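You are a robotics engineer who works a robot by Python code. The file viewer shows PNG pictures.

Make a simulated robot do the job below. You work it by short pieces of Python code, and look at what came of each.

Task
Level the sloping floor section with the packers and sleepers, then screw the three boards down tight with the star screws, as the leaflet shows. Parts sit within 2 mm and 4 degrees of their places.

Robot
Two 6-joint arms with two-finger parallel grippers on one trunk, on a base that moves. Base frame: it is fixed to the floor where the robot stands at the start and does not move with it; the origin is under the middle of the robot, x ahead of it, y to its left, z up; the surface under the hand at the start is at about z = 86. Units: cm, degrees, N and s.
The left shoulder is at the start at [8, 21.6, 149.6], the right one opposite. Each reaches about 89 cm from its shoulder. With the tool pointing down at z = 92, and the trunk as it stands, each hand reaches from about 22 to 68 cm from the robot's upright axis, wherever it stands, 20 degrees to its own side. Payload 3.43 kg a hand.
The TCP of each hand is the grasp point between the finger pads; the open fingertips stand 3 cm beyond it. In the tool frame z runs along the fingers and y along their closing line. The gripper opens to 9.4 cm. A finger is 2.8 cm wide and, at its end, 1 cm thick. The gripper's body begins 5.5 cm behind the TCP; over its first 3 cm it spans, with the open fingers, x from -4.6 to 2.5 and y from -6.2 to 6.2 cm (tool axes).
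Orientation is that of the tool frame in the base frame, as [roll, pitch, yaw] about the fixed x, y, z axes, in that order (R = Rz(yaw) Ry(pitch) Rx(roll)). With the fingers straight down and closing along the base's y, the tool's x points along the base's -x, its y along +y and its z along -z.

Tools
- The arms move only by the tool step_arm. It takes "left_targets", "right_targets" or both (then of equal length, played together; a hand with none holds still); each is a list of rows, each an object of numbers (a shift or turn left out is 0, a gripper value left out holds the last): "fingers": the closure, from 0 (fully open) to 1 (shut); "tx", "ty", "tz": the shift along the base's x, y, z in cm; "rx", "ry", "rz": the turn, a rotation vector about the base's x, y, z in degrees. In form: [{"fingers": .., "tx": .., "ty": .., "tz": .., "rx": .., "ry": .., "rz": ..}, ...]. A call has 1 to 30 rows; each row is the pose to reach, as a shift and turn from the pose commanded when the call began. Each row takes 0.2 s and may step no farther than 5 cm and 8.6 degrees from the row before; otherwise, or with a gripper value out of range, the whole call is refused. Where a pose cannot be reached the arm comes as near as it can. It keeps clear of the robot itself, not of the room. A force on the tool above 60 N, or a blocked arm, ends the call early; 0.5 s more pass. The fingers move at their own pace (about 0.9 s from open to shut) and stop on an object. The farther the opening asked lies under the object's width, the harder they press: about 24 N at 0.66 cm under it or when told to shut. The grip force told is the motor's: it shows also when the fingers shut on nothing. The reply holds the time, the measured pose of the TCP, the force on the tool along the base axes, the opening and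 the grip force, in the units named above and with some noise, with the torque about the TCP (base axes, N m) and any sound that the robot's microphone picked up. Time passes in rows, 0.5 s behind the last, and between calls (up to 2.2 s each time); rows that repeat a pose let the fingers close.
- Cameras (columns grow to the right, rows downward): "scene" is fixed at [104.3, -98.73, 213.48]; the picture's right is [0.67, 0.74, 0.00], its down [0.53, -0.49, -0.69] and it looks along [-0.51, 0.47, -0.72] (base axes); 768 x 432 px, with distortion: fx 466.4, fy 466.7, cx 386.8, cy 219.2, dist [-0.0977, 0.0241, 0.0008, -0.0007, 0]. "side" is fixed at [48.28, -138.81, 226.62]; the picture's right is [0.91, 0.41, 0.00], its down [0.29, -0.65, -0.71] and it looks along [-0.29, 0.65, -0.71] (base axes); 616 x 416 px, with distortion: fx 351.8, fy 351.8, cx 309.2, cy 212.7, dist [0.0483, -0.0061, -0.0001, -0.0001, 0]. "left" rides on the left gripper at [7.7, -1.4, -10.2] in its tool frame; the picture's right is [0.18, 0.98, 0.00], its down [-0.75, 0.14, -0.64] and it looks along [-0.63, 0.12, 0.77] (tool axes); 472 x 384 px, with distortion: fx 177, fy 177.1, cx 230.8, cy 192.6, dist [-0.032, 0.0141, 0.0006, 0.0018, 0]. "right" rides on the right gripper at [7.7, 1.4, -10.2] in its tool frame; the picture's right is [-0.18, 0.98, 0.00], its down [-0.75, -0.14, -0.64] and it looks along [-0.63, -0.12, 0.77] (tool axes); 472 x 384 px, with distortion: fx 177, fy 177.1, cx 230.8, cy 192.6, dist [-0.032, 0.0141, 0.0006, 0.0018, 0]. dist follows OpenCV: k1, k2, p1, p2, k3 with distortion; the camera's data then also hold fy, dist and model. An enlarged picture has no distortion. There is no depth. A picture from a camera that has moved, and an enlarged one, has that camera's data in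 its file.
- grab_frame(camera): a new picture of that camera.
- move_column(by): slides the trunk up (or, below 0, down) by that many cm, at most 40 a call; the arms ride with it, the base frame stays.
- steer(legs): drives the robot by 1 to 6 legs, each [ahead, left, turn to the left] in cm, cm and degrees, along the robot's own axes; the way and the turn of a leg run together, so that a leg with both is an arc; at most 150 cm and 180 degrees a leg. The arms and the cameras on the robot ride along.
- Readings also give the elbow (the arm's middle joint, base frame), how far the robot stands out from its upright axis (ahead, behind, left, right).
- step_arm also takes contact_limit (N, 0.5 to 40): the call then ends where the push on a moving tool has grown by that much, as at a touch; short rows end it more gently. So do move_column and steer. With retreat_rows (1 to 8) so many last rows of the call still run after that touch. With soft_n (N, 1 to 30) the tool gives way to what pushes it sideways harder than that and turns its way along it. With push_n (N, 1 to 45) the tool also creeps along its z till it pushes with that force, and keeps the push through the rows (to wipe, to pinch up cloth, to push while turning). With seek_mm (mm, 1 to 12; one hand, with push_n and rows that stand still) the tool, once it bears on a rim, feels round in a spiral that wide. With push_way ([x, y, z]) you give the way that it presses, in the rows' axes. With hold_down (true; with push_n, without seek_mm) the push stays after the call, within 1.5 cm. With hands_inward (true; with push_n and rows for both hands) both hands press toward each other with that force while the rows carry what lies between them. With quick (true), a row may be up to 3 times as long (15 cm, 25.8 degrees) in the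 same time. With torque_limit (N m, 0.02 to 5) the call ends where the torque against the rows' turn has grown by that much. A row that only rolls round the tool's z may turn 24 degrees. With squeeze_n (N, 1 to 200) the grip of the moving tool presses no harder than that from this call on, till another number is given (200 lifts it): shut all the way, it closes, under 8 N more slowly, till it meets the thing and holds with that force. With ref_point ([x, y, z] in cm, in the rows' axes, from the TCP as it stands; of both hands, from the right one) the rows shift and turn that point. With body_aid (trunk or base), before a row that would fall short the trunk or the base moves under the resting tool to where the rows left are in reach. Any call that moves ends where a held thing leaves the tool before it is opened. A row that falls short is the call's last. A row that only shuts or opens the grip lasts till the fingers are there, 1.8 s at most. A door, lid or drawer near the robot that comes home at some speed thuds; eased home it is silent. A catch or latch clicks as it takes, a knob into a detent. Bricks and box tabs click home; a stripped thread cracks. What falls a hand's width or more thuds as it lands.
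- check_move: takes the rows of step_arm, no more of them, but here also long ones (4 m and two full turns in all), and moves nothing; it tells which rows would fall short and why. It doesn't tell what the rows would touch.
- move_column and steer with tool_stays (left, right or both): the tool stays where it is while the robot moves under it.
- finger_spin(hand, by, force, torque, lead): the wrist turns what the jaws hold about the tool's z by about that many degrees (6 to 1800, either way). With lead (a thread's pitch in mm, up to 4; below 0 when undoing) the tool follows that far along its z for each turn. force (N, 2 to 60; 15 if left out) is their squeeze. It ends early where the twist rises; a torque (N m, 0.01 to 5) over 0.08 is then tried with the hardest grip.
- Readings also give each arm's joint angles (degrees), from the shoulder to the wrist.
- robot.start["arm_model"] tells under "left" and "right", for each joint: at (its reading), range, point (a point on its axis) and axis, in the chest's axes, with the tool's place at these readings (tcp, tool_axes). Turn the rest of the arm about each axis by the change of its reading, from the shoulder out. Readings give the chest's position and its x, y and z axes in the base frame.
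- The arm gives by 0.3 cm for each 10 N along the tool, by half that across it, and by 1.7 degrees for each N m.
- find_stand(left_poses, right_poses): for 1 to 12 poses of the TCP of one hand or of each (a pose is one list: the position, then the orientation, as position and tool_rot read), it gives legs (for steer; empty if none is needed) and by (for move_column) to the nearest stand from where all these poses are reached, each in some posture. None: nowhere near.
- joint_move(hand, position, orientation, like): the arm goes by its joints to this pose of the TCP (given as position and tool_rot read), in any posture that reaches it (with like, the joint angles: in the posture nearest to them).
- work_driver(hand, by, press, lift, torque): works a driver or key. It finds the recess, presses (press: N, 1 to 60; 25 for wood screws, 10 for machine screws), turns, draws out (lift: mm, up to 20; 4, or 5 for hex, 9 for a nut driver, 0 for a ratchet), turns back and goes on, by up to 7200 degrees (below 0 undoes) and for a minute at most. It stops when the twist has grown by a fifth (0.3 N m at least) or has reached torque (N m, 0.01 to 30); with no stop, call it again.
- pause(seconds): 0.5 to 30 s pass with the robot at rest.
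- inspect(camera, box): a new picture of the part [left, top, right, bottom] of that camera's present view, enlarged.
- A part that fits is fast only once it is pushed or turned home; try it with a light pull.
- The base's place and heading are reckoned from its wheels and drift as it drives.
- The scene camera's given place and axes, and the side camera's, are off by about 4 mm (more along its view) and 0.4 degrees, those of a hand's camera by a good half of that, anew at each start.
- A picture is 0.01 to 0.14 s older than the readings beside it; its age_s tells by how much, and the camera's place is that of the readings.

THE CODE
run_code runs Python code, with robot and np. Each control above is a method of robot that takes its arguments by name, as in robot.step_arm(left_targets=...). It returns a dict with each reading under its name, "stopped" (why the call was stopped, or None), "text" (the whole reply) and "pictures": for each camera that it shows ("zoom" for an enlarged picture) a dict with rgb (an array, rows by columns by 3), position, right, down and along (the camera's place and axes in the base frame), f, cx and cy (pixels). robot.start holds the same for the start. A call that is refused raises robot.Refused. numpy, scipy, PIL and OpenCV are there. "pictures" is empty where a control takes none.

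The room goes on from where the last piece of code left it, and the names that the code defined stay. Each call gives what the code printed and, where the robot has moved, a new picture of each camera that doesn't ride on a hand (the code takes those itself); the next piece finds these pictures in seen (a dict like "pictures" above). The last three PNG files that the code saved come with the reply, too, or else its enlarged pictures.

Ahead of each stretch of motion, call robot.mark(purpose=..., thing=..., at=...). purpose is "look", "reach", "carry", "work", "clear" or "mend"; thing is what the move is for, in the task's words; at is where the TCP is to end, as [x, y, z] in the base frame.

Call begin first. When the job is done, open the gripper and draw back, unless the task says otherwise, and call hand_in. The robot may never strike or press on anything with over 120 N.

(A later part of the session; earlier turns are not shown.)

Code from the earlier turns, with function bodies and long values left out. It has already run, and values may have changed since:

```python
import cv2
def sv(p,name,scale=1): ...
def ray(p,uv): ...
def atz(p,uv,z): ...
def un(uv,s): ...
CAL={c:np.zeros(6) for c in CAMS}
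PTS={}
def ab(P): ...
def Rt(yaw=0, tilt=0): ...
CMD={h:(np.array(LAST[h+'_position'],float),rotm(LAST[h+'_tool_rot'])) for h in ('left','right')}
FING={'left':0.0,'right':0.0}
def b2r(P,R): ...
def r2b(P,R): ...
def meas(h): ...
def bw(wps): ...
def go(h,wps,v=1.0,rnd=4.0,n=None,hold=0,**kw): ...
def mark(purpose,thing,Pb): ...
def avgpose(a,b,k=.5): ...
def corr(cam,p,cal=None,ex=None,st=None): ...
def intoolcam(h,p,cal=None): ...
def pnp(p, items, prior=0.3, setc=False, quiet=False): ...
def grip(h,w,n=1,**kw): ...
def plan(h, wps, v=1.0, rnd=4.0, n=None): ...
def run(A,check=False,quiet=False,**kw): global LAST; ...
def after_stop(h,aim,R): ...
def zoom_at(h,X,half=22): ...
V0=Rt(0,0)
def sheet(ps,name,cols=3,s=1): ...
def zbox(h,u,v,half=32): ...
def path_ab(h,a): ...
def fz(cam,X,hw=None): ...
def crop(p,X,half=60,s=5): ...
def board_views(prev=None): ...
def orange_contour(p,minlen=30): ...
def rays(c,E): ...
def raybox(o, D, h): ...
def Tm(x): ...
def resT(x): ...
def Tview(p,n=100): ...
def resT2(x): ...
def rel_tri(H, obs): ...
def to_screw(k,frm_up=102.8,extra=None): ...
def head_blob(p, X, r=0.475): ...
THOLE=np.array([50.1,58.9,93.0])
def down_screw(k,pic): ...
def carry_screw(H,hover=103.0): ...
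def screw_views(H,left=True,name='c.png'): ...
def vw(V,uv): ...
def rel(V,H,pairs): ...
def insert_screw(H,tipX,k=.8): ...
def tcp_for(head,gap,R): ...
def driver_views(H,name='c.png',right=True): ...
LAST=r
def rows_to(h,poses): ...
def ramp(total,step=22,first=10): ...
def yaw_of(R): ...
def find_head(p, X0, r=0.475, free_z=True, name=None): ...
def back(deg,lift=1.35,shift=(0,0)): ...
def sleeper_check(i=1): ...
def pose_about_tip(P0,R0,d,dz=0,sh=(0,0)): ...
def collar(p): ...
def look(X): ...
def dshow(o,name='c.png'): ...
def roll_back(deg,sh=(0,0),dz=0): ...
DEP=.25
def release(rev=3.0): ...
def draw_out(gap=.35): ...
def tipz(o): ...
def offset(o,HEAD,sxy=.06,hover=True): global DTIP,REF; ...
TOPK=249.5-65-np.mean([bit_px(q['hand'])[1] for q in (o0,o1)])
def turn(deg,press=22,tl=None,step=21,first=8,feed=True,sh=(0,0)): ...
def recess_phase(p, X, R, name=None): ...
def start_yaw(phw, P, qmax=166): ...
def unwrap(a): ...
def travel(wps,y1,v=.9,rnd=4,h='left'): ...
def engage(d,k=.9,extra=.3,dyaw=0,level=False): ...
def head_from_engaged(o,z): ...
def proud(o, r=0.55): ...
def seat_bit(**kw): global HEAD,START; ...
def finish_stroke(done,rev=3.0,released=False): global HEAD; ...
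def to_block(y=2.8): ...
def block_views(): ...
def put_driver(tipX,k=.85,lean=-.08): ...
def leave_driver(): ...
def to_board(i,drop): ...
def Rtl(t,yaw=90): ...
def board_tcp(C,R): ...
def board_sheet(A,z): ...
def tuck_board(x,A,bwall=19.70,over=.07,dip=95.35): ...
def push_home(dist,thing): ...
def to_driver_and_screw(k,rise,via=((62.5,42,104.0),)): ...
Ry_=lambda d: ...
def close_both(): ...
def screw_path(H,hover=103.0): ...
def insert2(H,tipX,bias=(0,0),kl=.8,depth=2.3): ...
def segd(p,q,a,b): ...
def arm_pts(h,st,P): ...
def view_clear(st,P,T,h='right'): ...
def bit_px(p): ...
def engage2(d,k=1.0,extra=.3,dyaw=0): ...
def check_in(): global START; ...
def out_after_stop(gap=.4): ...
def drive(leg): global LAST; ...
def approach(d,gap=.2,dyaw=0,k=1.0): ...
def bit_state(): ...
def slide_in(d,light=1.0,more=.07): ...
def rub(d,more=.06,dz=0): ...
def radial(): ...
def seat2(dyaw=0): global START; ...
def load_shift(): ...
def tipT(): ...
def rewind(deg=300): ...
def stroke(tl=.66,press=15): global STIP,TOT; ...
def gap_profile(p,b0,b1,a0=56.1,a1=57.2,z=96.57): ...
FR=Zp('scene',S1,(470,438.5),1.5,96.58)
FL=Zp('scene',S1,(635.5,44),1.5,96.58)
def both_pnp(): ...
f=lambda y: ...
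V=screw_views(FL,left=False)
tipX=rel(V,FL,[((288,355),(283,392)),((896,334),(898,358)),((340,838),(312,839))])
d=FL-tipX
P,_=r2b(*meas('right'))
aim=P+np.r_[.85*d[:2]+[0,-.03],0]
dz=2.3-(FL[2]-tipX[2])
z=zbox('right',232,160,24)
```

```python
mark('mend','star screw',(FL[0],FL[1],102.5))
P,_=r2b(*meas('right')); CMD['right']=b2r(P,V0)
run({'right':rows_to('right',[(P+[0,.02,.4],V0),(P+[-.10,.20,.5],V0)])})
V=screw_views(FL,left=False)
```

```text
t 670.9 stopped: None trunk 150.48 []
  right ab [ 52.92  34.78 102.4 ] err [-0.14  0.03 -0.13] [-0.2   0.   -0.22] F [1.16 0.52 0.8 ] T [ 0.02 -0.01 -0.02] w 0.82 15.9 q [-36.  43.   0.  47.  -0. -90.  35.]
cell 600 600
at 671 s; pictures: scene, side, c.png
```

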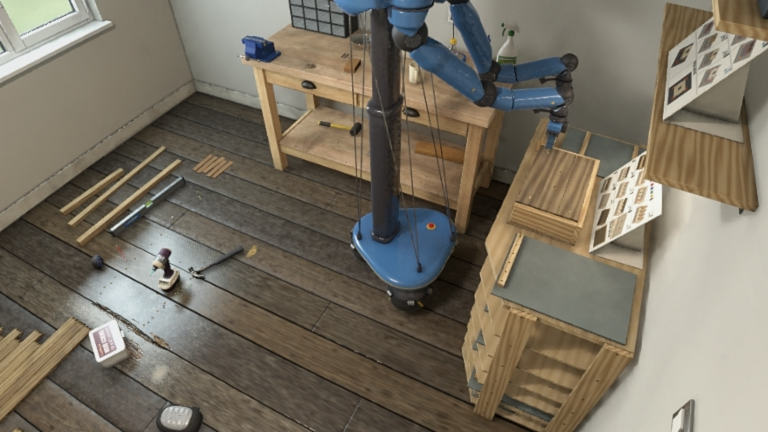

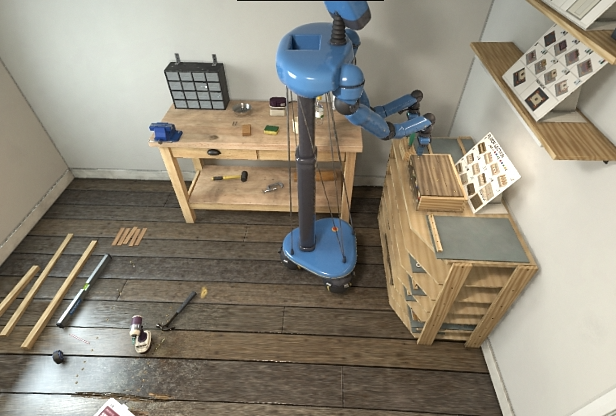

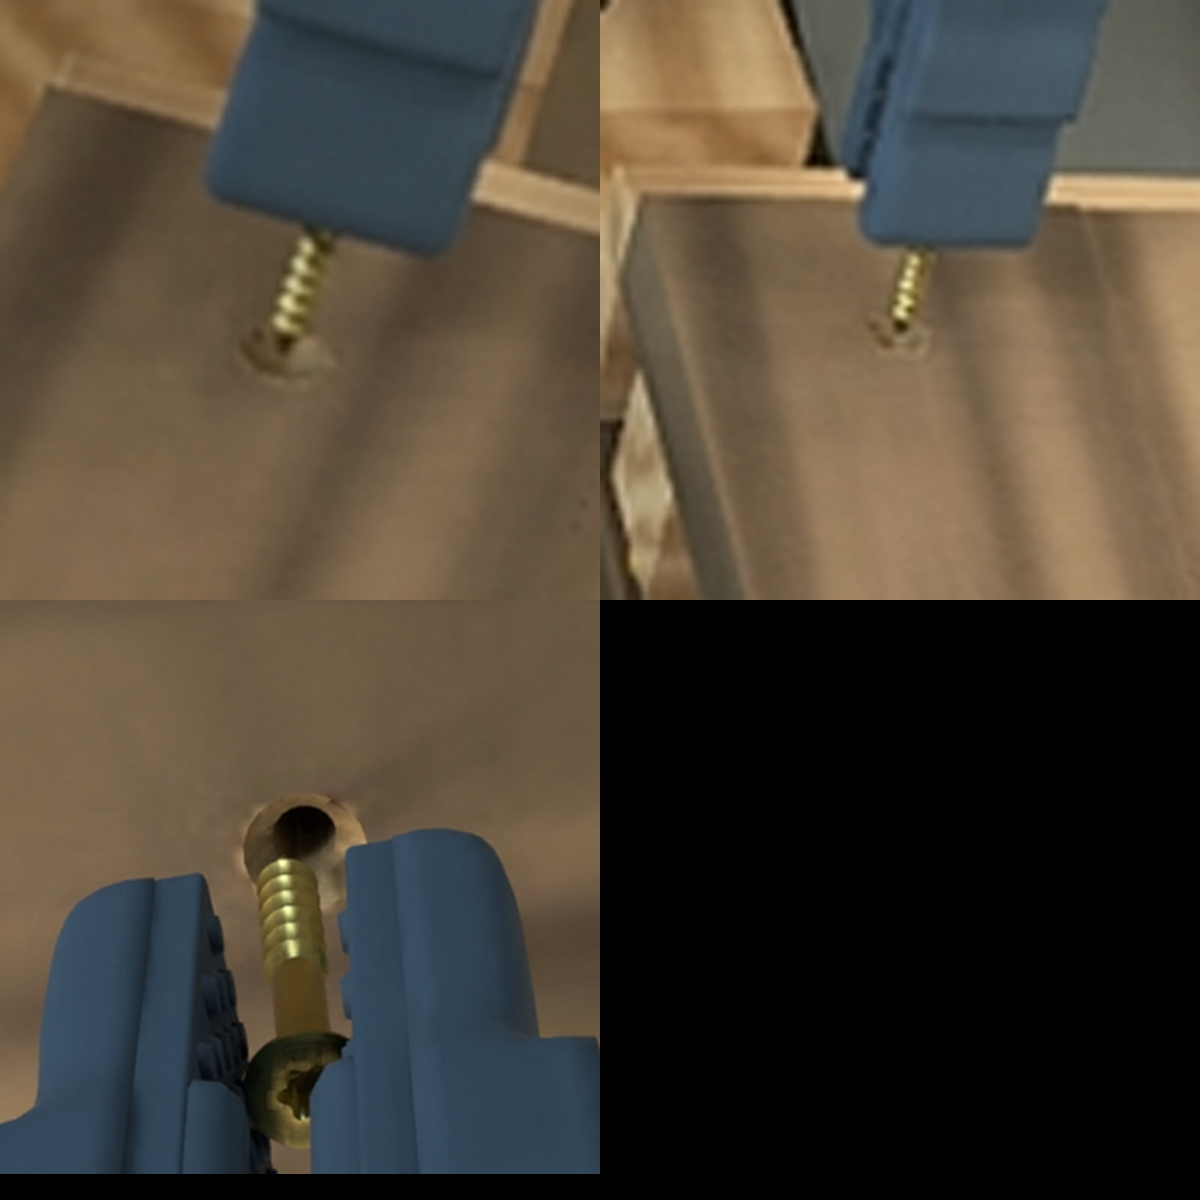

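```python
tipX=rel(V,FL,[((288,355),(281,353)),((896,334),(898,332)),((304,850),(285,858))])
mark('carry','star screw',(FL[0],FL[1],100.1))
P,_=r2b(*CMD['right']); h=tipX[2]-FL[2]; a1=P+[-.03,.07,0]; a2=P+[.0,-.12,0]
go('right',[(a1+[0,0,-.1],V0),(a1+[0,0,-h-.9],V0),(a2+[0,0,-h-1.7],V0),(a2+[0,0,-h-2.35],V0)],rnd=.15,n=9,contact_limit=4)
if LAST['stopped']: after_stop('right',a2,V0)
z=zbox('right',232,160,24); sv(z,'a.png',1.3); print('went down',P[2]-r2b(*meas('right'))[0][2])
```

```text
scene hole seen at [52.98 34.74]; side hole seen at [52.99 34.8 ]; right hole seen at [52.95 34.75]; 
tip-hole [-0.03 -0.15  0.14] res [ 0.7 -0.2 -0.1  0.1 -0.1 -0.1]
t 672.9 stopped: None trunk 150.47 []
  right ab [ 52.7   34.53 100.1 ] err [-0.37 -0.09  0.06] [-0.1   0.   -0.22] F [-0.33 -0.3   3.4 ] T [-0.07  0.01 -0.02] w 0.82 15.9 q [-35.  44.   0.  42.  -0. -86.  35.]
went down 2.4299999999999784
at 673 s; pictures: scene, side, a.png
```

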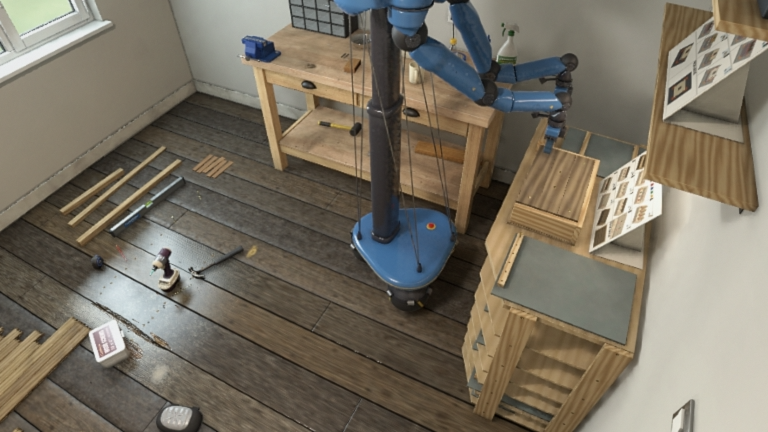

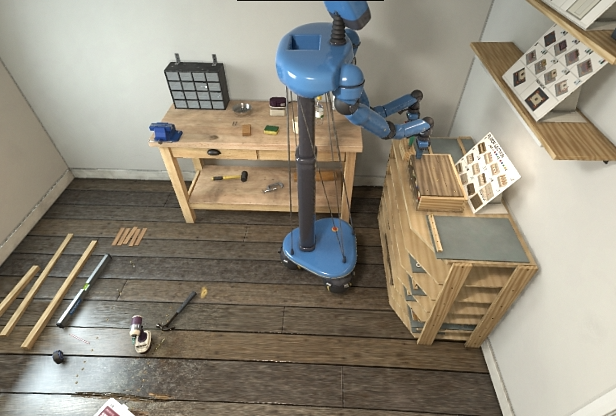

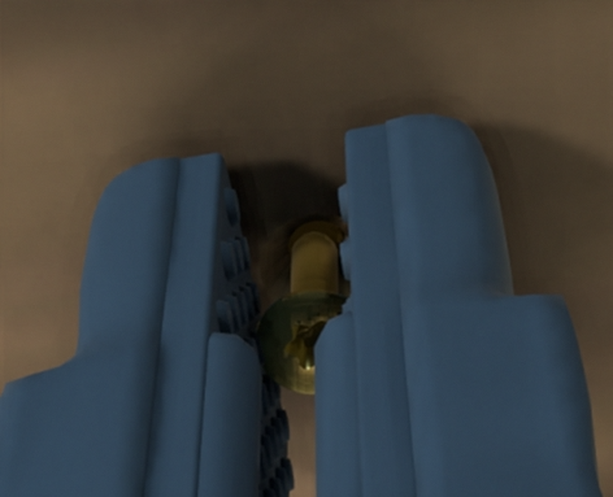

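```python
mark('clear','star screw',(FL[0],FL[1],103))
grip('right',2.0); SR_FL=zbox('right',232,160,24)
aR=to_screw('s1'); print([np.round(P,1).tolist() for P,R in path_ab('right',aR)][-7:]); assert run({'right':aR},check=True); run({'right':aR})
ZR=[zoom_at('right',PTS[k],14) for k in ('s1',)]
XFL=find_head(SR_FL,np.array([FL[0],FL[1]-.1,97.82]),name='b.png'); phFL=recess_phase(SR_FL,XFL[0],np.eye(3)); print(XFL,phFL)
hs=find_head(ZR[0],ab(PTS['s1'])); print(hs)
cs=[crop(fz(c_,FL+[0,0,.8]),FL+[0,0,.8],30) for c_ in ('scene','side')]
sheet([ZR[0]]+[dict(rgb=cv2.resize(c_['rgb'],None,fx=6.4,fy=6.4,interpolation=cv2.INTER_CUBIC)) for c_ in cs],'a.png',3,1)
```

```text
t 673.7 stopped: None trunk 150.52 []
  right ab [52.72 34.51 99.98] err [-0.34 -0.11 -0.06] [-0.2   0.   -0.22] F [-0.21 -0.09  1.71] T [0.01 0.03 0.  ] w 2.02 0.1 q [-35.  44.   0.  41.  -0. -85.  35.]
[[53.7, 6.0, 102.6], [53.8, 1.6, 102.5], [54.0, -2.7, 102.3], [54.5, -6.3, 100.1], [54.8, -8.1, 97.4], [54.8, -8.2, 95.5], [54.8, -8.2, 95.0]]
t 676.9 stopped: None trunk 150.52 []
  right ab [54.75 -8.18 94.95] err [-0.09  0.02 -0.05] [-0.1   0.   -0.22] F [-0.53 -0.55  0.  ] T [-0.02 -0.03  0.01] w 2.02 0.1 q [ 10.  26.   0.  63.  -0. -89. -10.]
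(array([52.9 , 34.5 , 97.82]), np.float64(0.48737309436594134), array([240.67, 271.64]), 49, np.float32(38.7)) (np.float64(-29.7), np.float64(-30.0), np.float32(1.53))
(array([54.71, -8.18, 90.34]), np.float64(0.4676050827642704), array([236.56, 174.44]), 53, np.float32(14.9))
cell 500 400
at 677 s; pictures: scene, side, b.png, a.png
```

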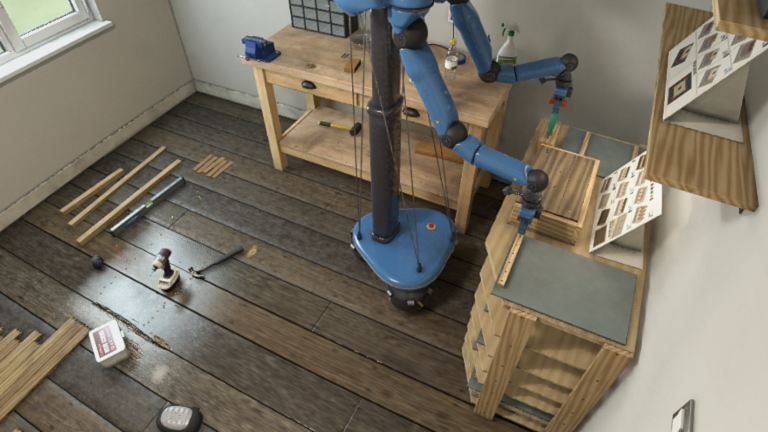

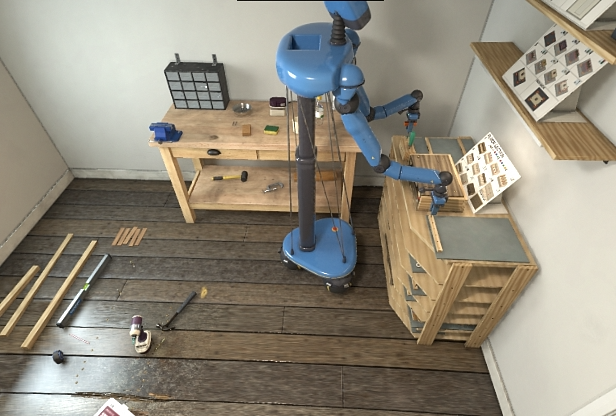

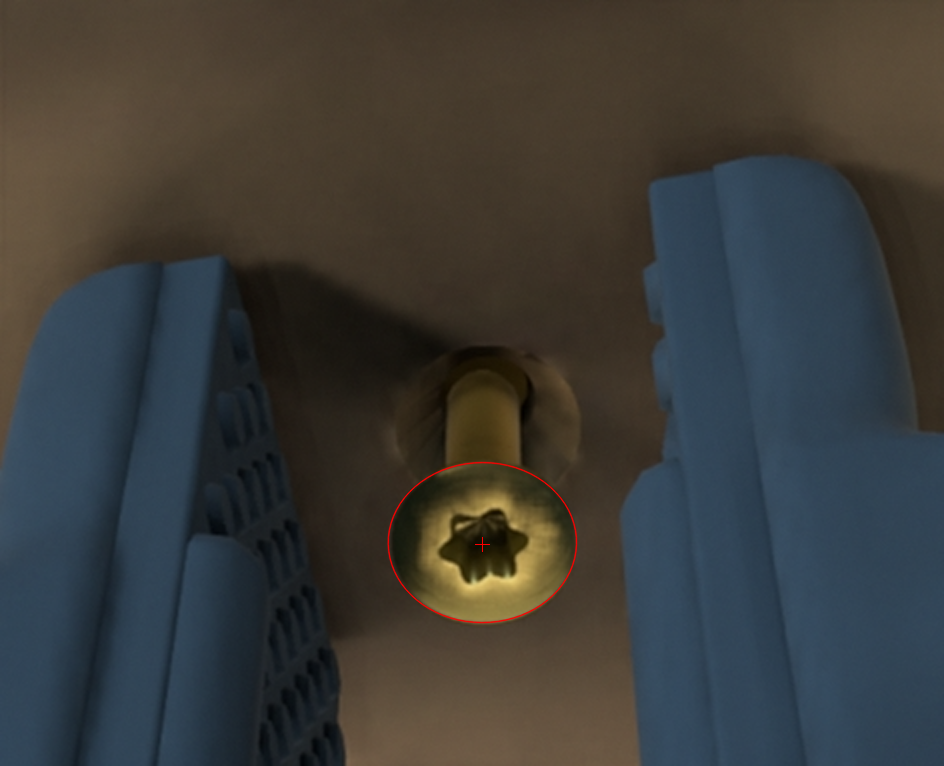

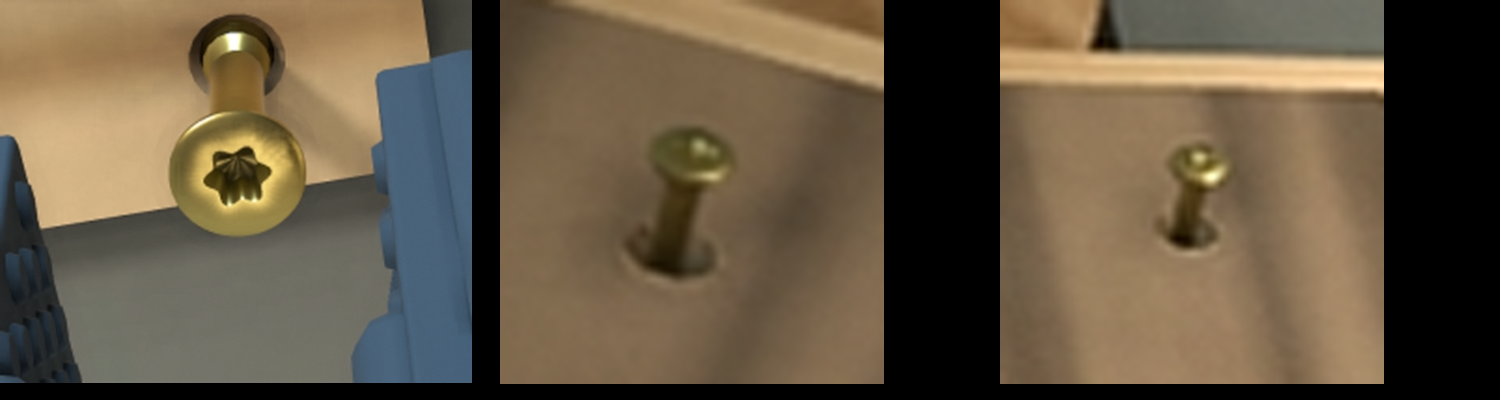

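```python
HFL=np.mean([ab(atz(corr(c_['cam'],c_),un(uv,6.4),97.82)) for c_,uv in zip(cs,[(192,155),(198,165)])],0); print(HFL)
PR,RR=pnp(ZR[0],[(ZR[0],PTS['s1'],hs[2],1.0)],prior=.15)
z=down_screw('s1',ZR[0]); sv(z,'a.png',1.3)
hh=find_head(z,ab(PTS['s1'])); print(hh[2]); 
assert abs(hh[2][0]-240)<30 and 175<hh[2][1]<225 and not LAST['stopped']
grip('right',0.6,n=3)
P,_=r2b(*CMD['right']); mark('carry','star screw',(FR[0],FR[1],100.1))
w=[((P[0],P[1],103.6),V0),((FR[0]+.2,FR[1]-2,104.0),V0),((FR[0],FR[1]-.05,103.0),V0)]
aR=plan('right',bw(w),1.0,2.5); aR=np.vstack([np.r_[CMD['right'][0]+[0,0,.6],0,0,0,FING['right']],aR])
pp=np.array([P for P,R in path_ab('right',aR)]); print(np.round(pp,1).tolist()); assert (pp[pp[:,1]>-4][:,2].min()-5.7)>97.1
assert run({'right':aR},check=True); run({'right':aR})
V=screw_views(FR,left=False)
```

```text
[52.85 34.78 97.82]
pnp ex [ 0.1   0.02  0.05  0.   -0.01 -0.  ] sd [0.07 0.02 0.14 0.15 0.15 0.15] n 1 maxres 0.0 tool ab [54.85 -8.23 94.99]
seen-cmd [ 0.01 -0.02 -0.01] [-0.1  -0.02 -0.13]
t 678.3 stopped: None trunk 150.52 []
  right ab [54.7  -8.1  92.41] err [-0.14  0.11 -0.09] [-0.2   0.   -0.22] F [0.36 1.25 1.1 ] T [ 0.01 -0.01  0.02] w 2.02 0.1 q [ 10.  27.   0.  58.  -0. -84. -10.]
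[237.58 211.67]
t 679.5 stopped: None trunk 150.52 []
  right ab [54.57 -8.16 92.5 ] err [-0.27  0.04  0.  ] [0.2  0.3  0.28] F [-0.15 -0.11  0.29] T [-0.03 -0.03  0.02] w 0.83 15.0 q [ 10.  27.   0.  57.   0. -84. -10.]
[[54.8, -8.2, 93.1], [54.8, -8.2, 94.0], [54.8, -8.2, 97.1], [54.8, -8.2, 101.5], [54.4, -5.1, 103.7], [53.8, -0.8, 103.9], [53.3, 2.4, 103.8], [53.1, 4.2, 103.2], [53.1, 4.7, 103.0]]
t 681.8 stopped: None trunk 150.52 []
  right ab [ 52.72   4.72 102.98] err [-0.35  0.06 -0.02] [0.1  0.3  0.28] F [ 0.42  1.12 -0.1 ] T [0.   0.   0.02] w 0.83 15.5 q [  -5.   22.    0.   84.    0. -106.    5.]
cell 600 600
at 682 s; pictures: scene, side, a.png, c.png
```

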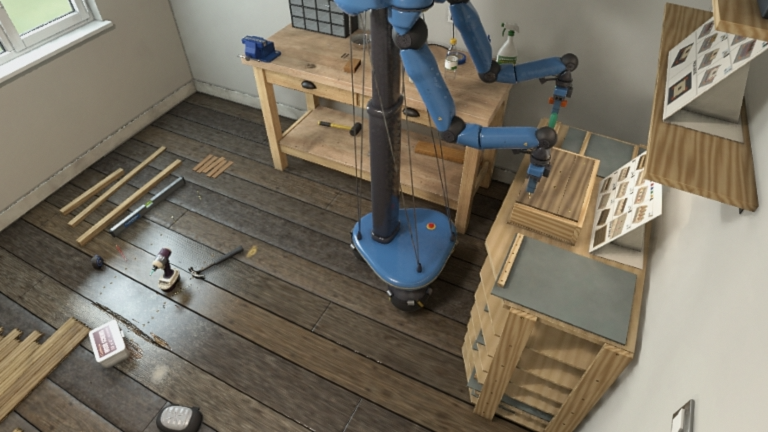

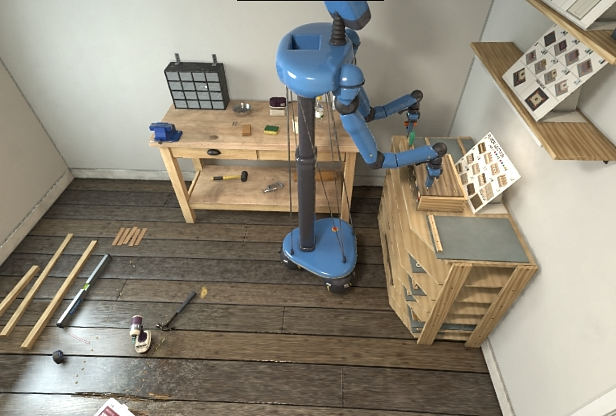

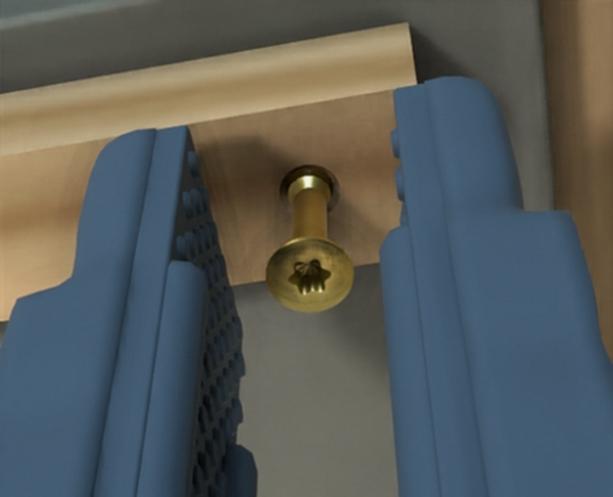

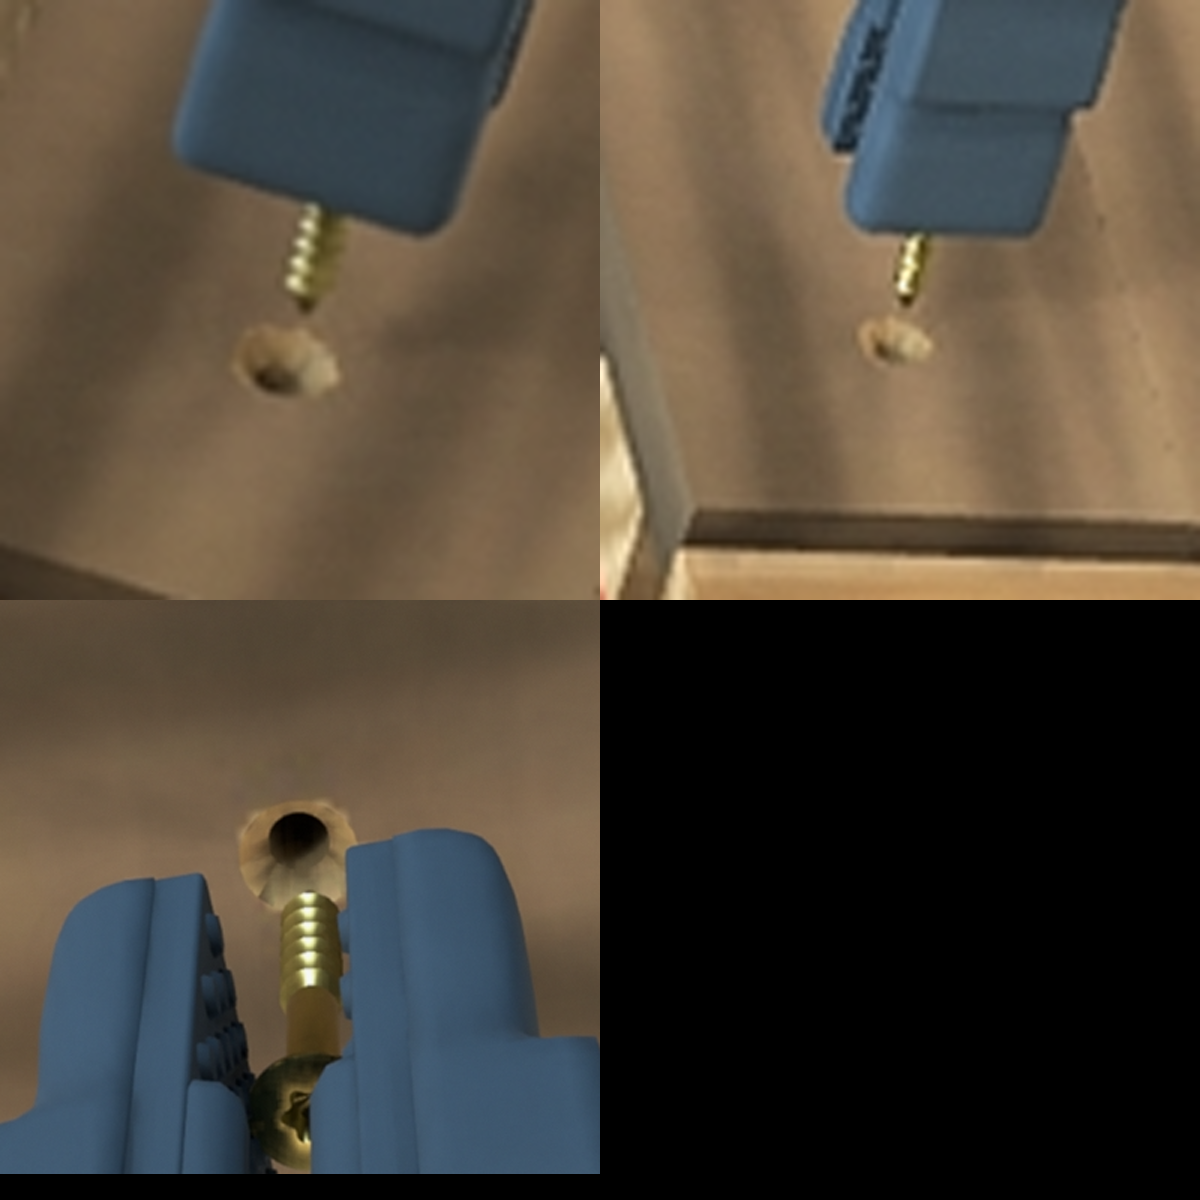

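```python
tipX=rel(V,FR,[((287,362),(303,313)),((895,341),(905,306)),((299,855),(310,892))])
d=FR-tipX; assert np.abs(d[:2]).max()<.2
P,_=r2b(*CMD['right']); h=-d[2]; a1=P+np.r_[.7*d[:2],0]; a2=a1+[-.02,-.06,0]
go('right',[(a1+[0,0,-h*.4],V0),(a1+[0,0,-h-.9],V0),(a2+[0,0,-h-1.7],V0),(a2+[0,0,-h-2.3],V0)],rnd=.15,n=9,contact_limit=4)
if LAST['stopped']: after_stop('right',a2,V0)
z=zbox('right',232,160,24); sv(z,'a.png',1.3); print('went down',P[2]-r2b(*meas('right'))[0][2],h)
```

```text
scene hole seen at [53.07  4.68]; side hole seen at [53.12  4.71]; right hole seen at [52.97  4.62]; 
tip-hole [0.03 0.08 0.65] res [ 0.4 -0.1  0.1 -0.1 -0.1 -0.1]
t 683.7 stopped: None trunk 150.53 []
  right ab [ 52.84   4.62 100.18] err [-0.19  0.08  0.13] [0.2  0.3  0.28] F [-0.01  0.54  0.5 ] T [ 0.03 -0.03 -0.03] w 0.83 15.5 q [  -5.   21.    0.   80.    0. -101.    4.]
went down 2.819999999999979 0.6544870814541497
at 684 s; pictures: scene, side, a.png
```

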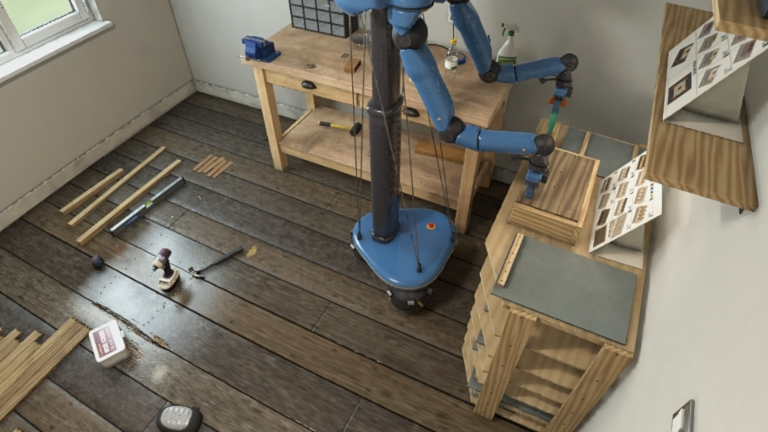

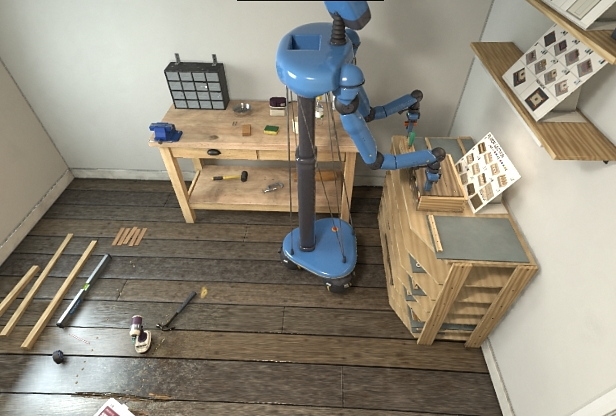

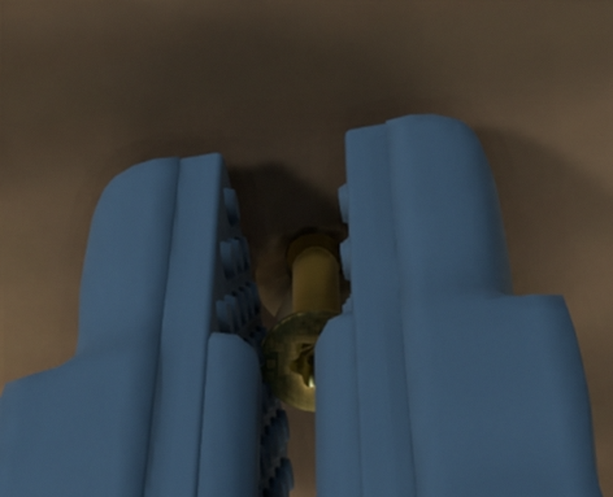

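```python
mark('clear','star screw',(FR[0],FR[1],103))
grip('right',2.0); SR_FR=zbox('right',232,160,24)
XFR=find_head(SR_FR,np.array([FR[0]-.1,FR[1]-.1,97.82]),name='b.png'); phFR=recess_phase(SR_FR,XFR[0],np.eye(3)); print(XFR,phFR)
hp=zbox('left',230,137,20); bp=bit_px(hp); print(bp)
REF=np.array([bp[0]+.3,bp[1]+TOPK]); ct=intoolcam('left',hp,CAL['left']); oo,dd=ray(ct,REF)
for zt in (9.8,10.0,10.2): print(zt,oo+dd*(zt-DEP-oo[2])/dd[2])
D=fz('side',THOLE+[0,0,3]); dc=crop(D,THOLE+[0,0,3],50); sheet([dict(rgb=cv2.resize(dc['rgb'],None,fx=5,fy=5,interpolation=cv2.INTER_CUBIC)),hp],'a.png',2,1)
print(r2b(*meas('left'))[0],r2b(*CMD['left'])[0])
```

```text
t 684.5 stopped: None trunk 150.52 []
  right ab [ 52.82   4.65 100.07] err [-0.21  0.11  0.02] [0.2  0.3  0.28] F [-0.28  0.53  0.18] T [0.   0.   0.01] w 2.01 0.1 q [  -5.   21.    0.   80.    0. -101.    4.]
(array([53.1 ,  4.72, 97.82]), np.float64(0.4780259201903329), array([245.51, 278.44]), 60, np.float32(42.0)) (np.float64(29.7), np.float64(-29.0), np.float32(1.51))
(np.float64(244.6), 154.0)
9.8 [-0.15  0.    9.55]
10.0 [-0.23  0.02  9.75]
10.2 [-0.31  0.03  9.95]
cell 500 500
[ 49.77  59.04 104.35] [ 49.92  58.79 103.98]
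at 685 s; pictures: scene, side, b.png, a.png
```

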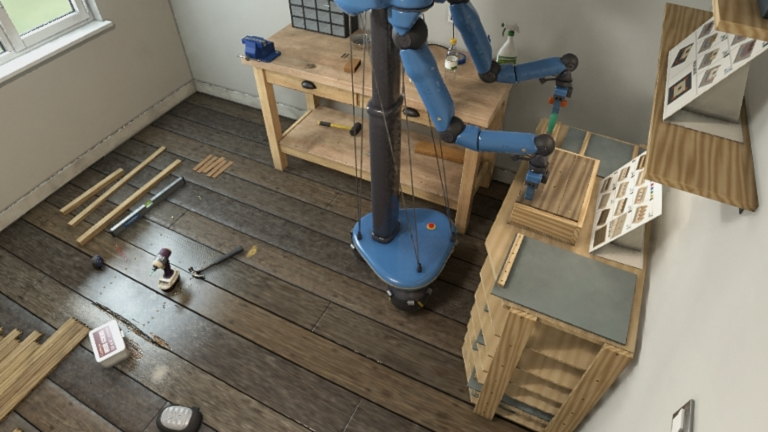

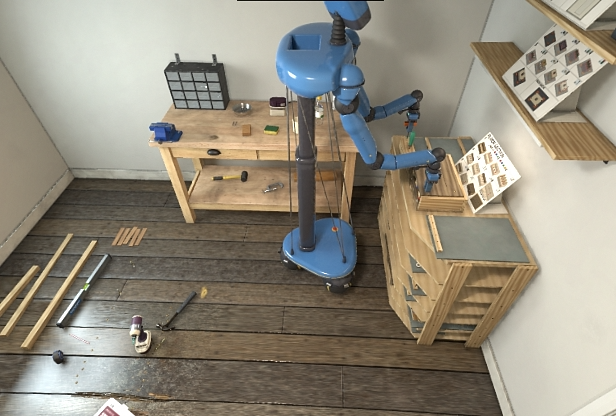

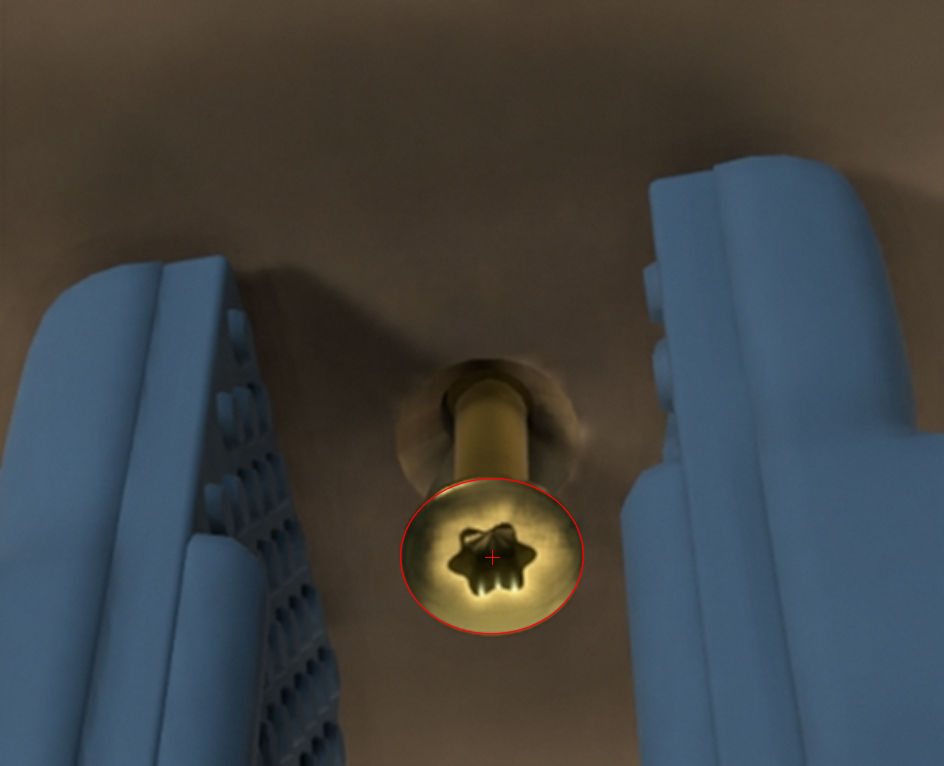

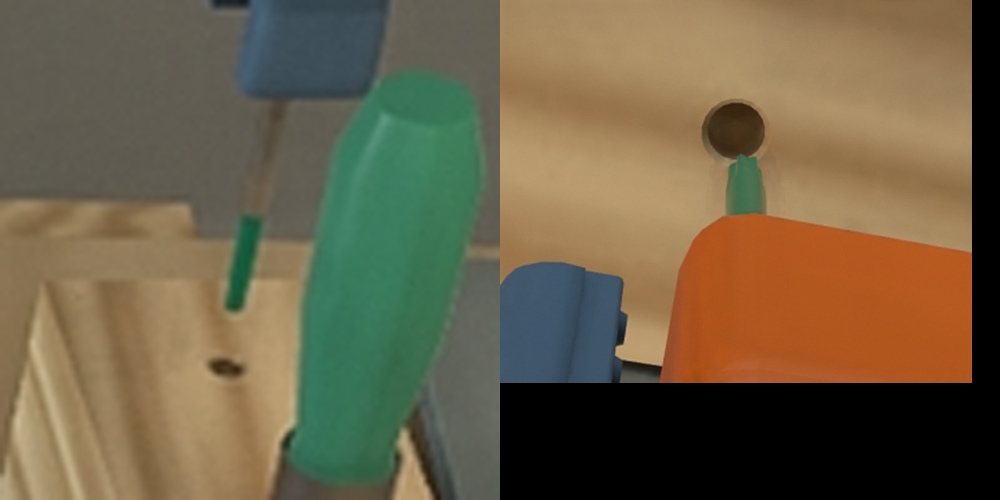

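```python
DTIP=np.array([-.24,.02,10.05]); HEAD=np.array([52.86,34.66,97.82]); HFR=np.array([53.08,4.66,97.82])
CMD['left']=avgpose(CMD['left'],meas('left'),.6)
YS,q0=start_yaw(phFL[0]%60,HEAD+[0,0,10.4]); T1=tcp_for(HEAD,.65,Rt(YS)); print(YS,q0,T1)
ps=travel([(57,58.9,105.2),(59.5,51,107.8),(58,41,109.2),T1+[1.0,1.2,.4],T1],YS,rnd=3)
aL=unwrap(rows_to('left',ps))
P,_=r2b(*CMD['right']); PARK=(33,-20,101.5)
aR=plan('right',bw([((P[0],P[1],103),V0),((46,-6,103),V0),(PARK,V0)]),1.0,2.5)
pl=np.array([p for p,_ in ps]); print(len(aL),len(aR),np.round(pl,1).tolist(),np.hypot(pl[:,0]-50.63,pl[:,1]-49.9).min())
mark('carry','star driver',T1)
assert run({'left':aL,'right':aR},check=True); run({'left':aL,'right':aR})
o=look(HEAD); d,H_=offset(o,HEAD,sxy=.15); print(recess_phase(o['hand'],o['head'][0],o['R'],name='a.png')); dshow(o); print(tipz(o))
```

```text
120.3 10.597860710755372 [ 53.    34.46 108.52]
16 10 [[50.7, 58.9, 104.3], [52.5, 58.9, 104.6], [54.9, 58.8, 104.9], [57.0, 57.7, 105.5], [58.1, 55.6, 106.3], [58.8, 53.3, 107.0], [59.2, 50.9, 107.7], [59.1, 48.5, 108.2], [58.8, 46.0, 108.5], [58.4, 43.6, 108.8], [57.7, 41.2, 109.1], [56.5, 39.0, 109.1], [55.0, 37.0, 109.0], [53.9, 35.5, 108.8], [53.2, 34.7, 108.6], [53.0, 34.5, 108.5]] 8.601991296893095
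t 688.2 stopped: None trunk 150.46 []
  left ab [ 52.97  34.49 108.68] err [-0.03  0.03  0.16] [-0.27  0.07 -0.12] F [ 1.27 -0.59 -0.5 ] T [ 0.03 -0.01  0.01] w 2.57 24.0 q [ -10.   25.    0.   90.    0. -115.  131.]
  right ab [ 32.92 -19.93 101.44] err [-0.08  0.07 -0.06] [0.2  0.3  0.28] F [-0.36  0.46 -0.1 ] T [-0.03  0.   -0.01] w 2.01 0.0 q [  36.    1.    0.  110.    0. -111.  -36.]
tip-head [ 0.06 -0.03  0.77] head [52.81 34.55 97.82] cams 2 res 0.8 r 0.474 45 tip in tool [-0.25  0.02 10.05]
(np.float64(28.1), np.float64(-28.0), np.float32(1.29))
cell 400 400
[52.87 34.51 98.62]
at 688 s; pictures: scene, side, a.png, c.png
```

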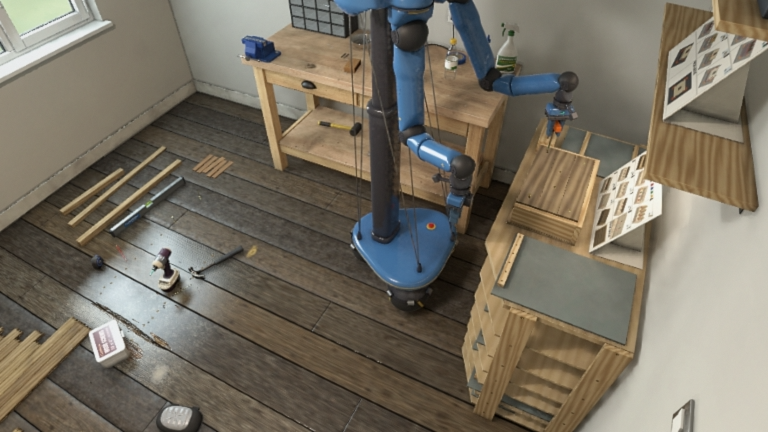

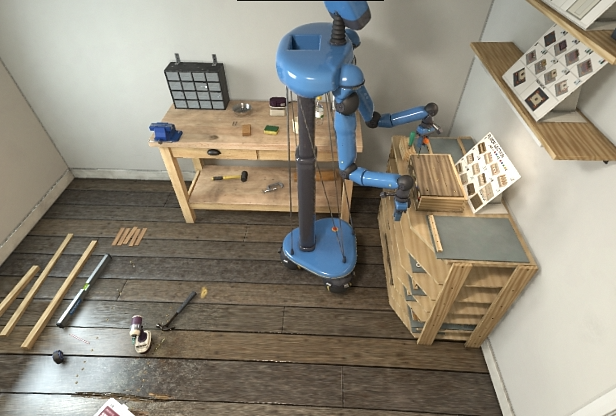

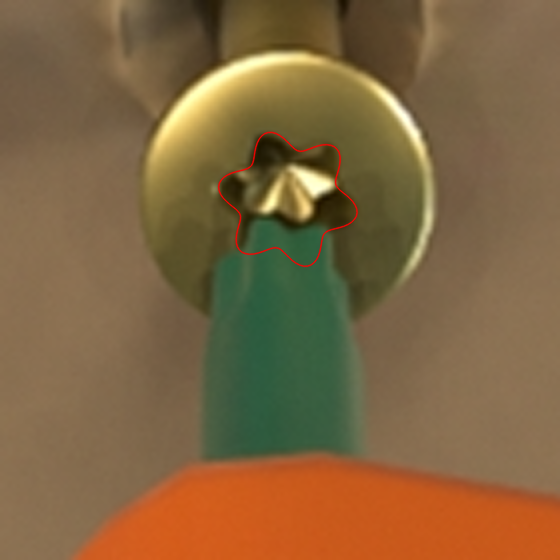

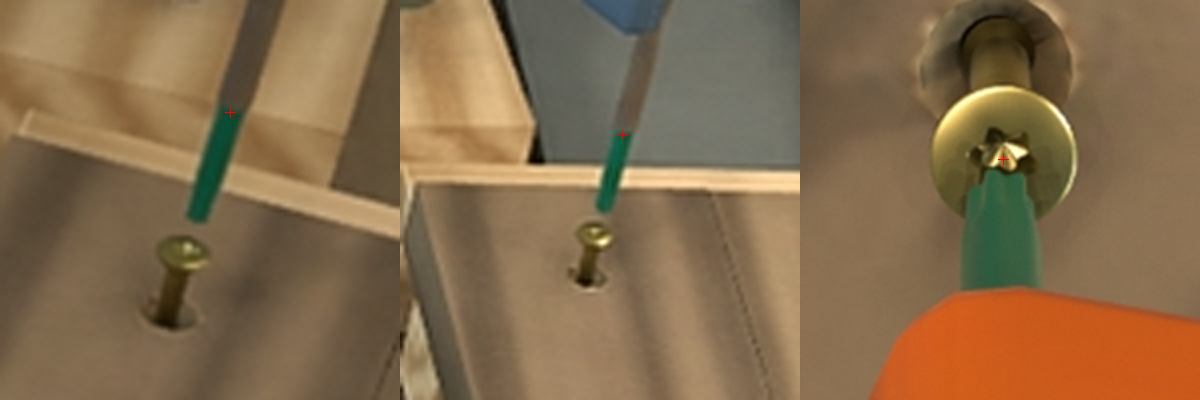

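```python
HEAD=H_.copy(); mark('work','star screw',tcp_for(HEAD,-.3,r2b(*CMD['left'])[1]))
approach(d+.04*radial(),.17,dyaw=-1.0)
o=look(HEAD); d,H_=offset(o,HEAD,sxy=.1); dshow(o); print(tipz(o),o['head'][2]-REF)
```

```text
t 689.0 stopped: None trunk 150.46 []
  left ab [ 52.9   34.54 108.04] err [0.01 0.04 0.12] [-0.28  0.3  -0.12] F [-0.8  -0.13 -0.8 ] T [0.02 0.02 0.  ] w 2.57 24.4 q [ -10.   25.    0.   89.    0. -114.  130.]
tip-head [-0.03  0.04  0.13] head [52.82 34.55 97.82] cams 2 res 1.0 r 0.472 45 tip in tool [-0.25  0.02 10.05]
cell 400 400
[52.81 34.61 97.95] [  0.31 -15.67]
at 689 s; pictures: scene, side, c.png
```

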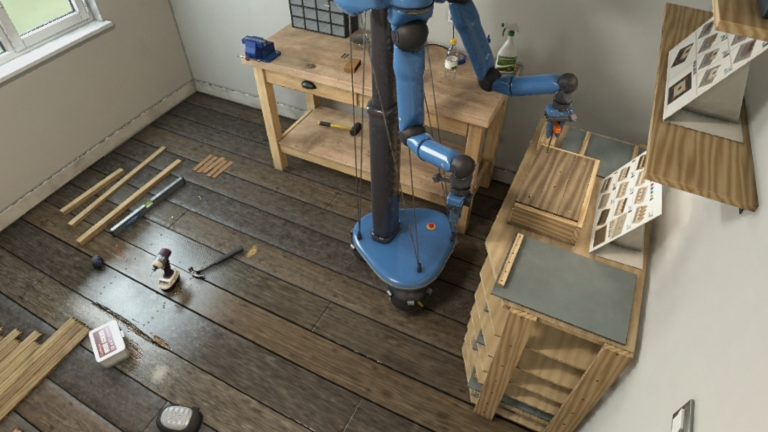

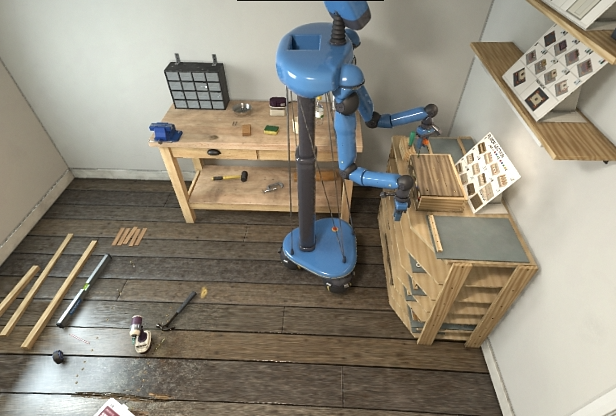

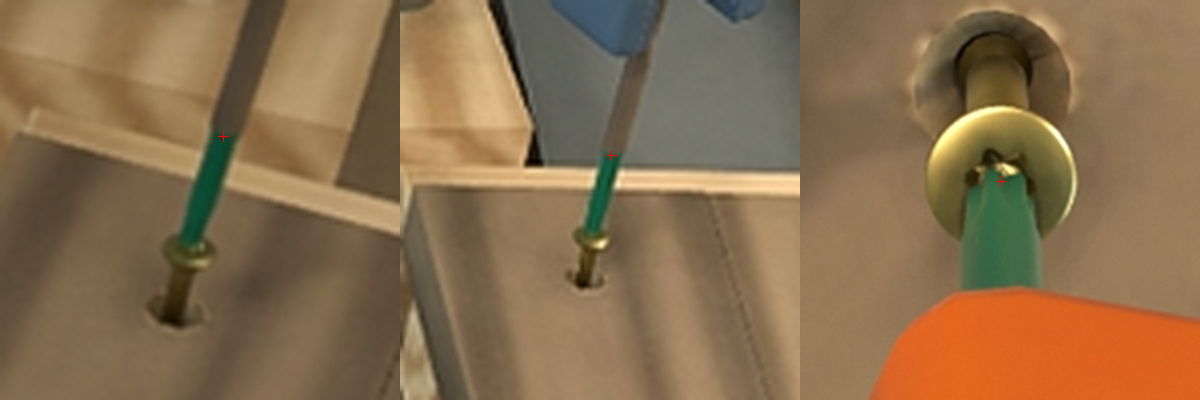

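```python
HEAD=H_.copy(); P0,R0=r2b(*CMD['left'])
run({'left':rows_to('left',[(P0-[0,0,.15],R0),(P0-[0,0,.35],R0),(P0-[0,0,.55],R0)])})
ok,d=bit_state(); assert ok
START=r2b(*CMD['left']); STIP=tipT()
o=look(HEAD); HEAD=head_from_engaged(o,97.80); print(HEAD,tipz(o))
done=turn(295,23,.6,sh=load_shift()+np.array([-.03,-.02])); TOT=done
finish_stroke(done)
```

```text
t 689.9 stopped: None trunk 150.47 []
  left ab [ 52.98  34.51 107.57] err [0.08 0.01 0.2 ] [-0.32  0.16 -0.12] F [-0.6   0.12  2.4 ] T [ 0.02 -0.01 -0.03] w 2.57 23.9 q [ -10.   25.    0.   88.    0. -113.  130.]
tip-head [-0.    0.02 -0.3 ] head [52.94 34.51 97.81] cams 2 res 2.0 r 0.473 43 tip in tool [-0.25  0.02 10.05]
cell 400 400
px [0.86 0.23]
[52.94 34.48 97.8 ] [52.95 34.5  97.53]
t 693.7 stopped: None trunk 150.46 []
  left ab [ 52.95  34.63 107.26] err [-0.02 -0.09  1.34] [-0.08 -0.31  0.48] F [ 0.34 -0.23 21.3 ] T [-0.07  0.07  0.13] w 2.57 24.3 q [ -10.   24.    0.   88.    0. -112. -165.]
turned 294.8 twist 0.13 push 21.3
t 694.4 stopped: None trunk 150.45 []
  left ab [ 52.95  34.67 107.29] err [-0.02 -0.07  0.17] [-0.26 -0.34 -0.02] F [ 0.19 -0.92  0.6 ] T [-0.11 -0.12 -0.01] w 2.57 24.3 q [ -10.   24.    0.   89.    0. -112. -162.]
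head z seen 97.52 reckoned 97.56
side load [ 1.23 -1.12] shift [ 0.07 -0.07] untwist 0
t 695.2 stopped: None trunk 150.51 []
  left ab [ 53.02  34.64 107.8 ] err [-0.03 -0.02  0.01] [ 0.03 -0.2  -0.12] F [ 0.39  0.17 -0.6 ] T [-0.01 -0.02 -0.01] w 2.57 24.2 q [ -10.   25.    0.   89.    0. -114. -162.]
tip-head [-0.09 -0.02  0.38] head [52.92 34.49 97.56] cams 2 res 1.2 r 0.468 44 tip in tool [-0.29  0.09 10.05]
cell 400 400
at 695 s; pictures: scene, side, c.png
```

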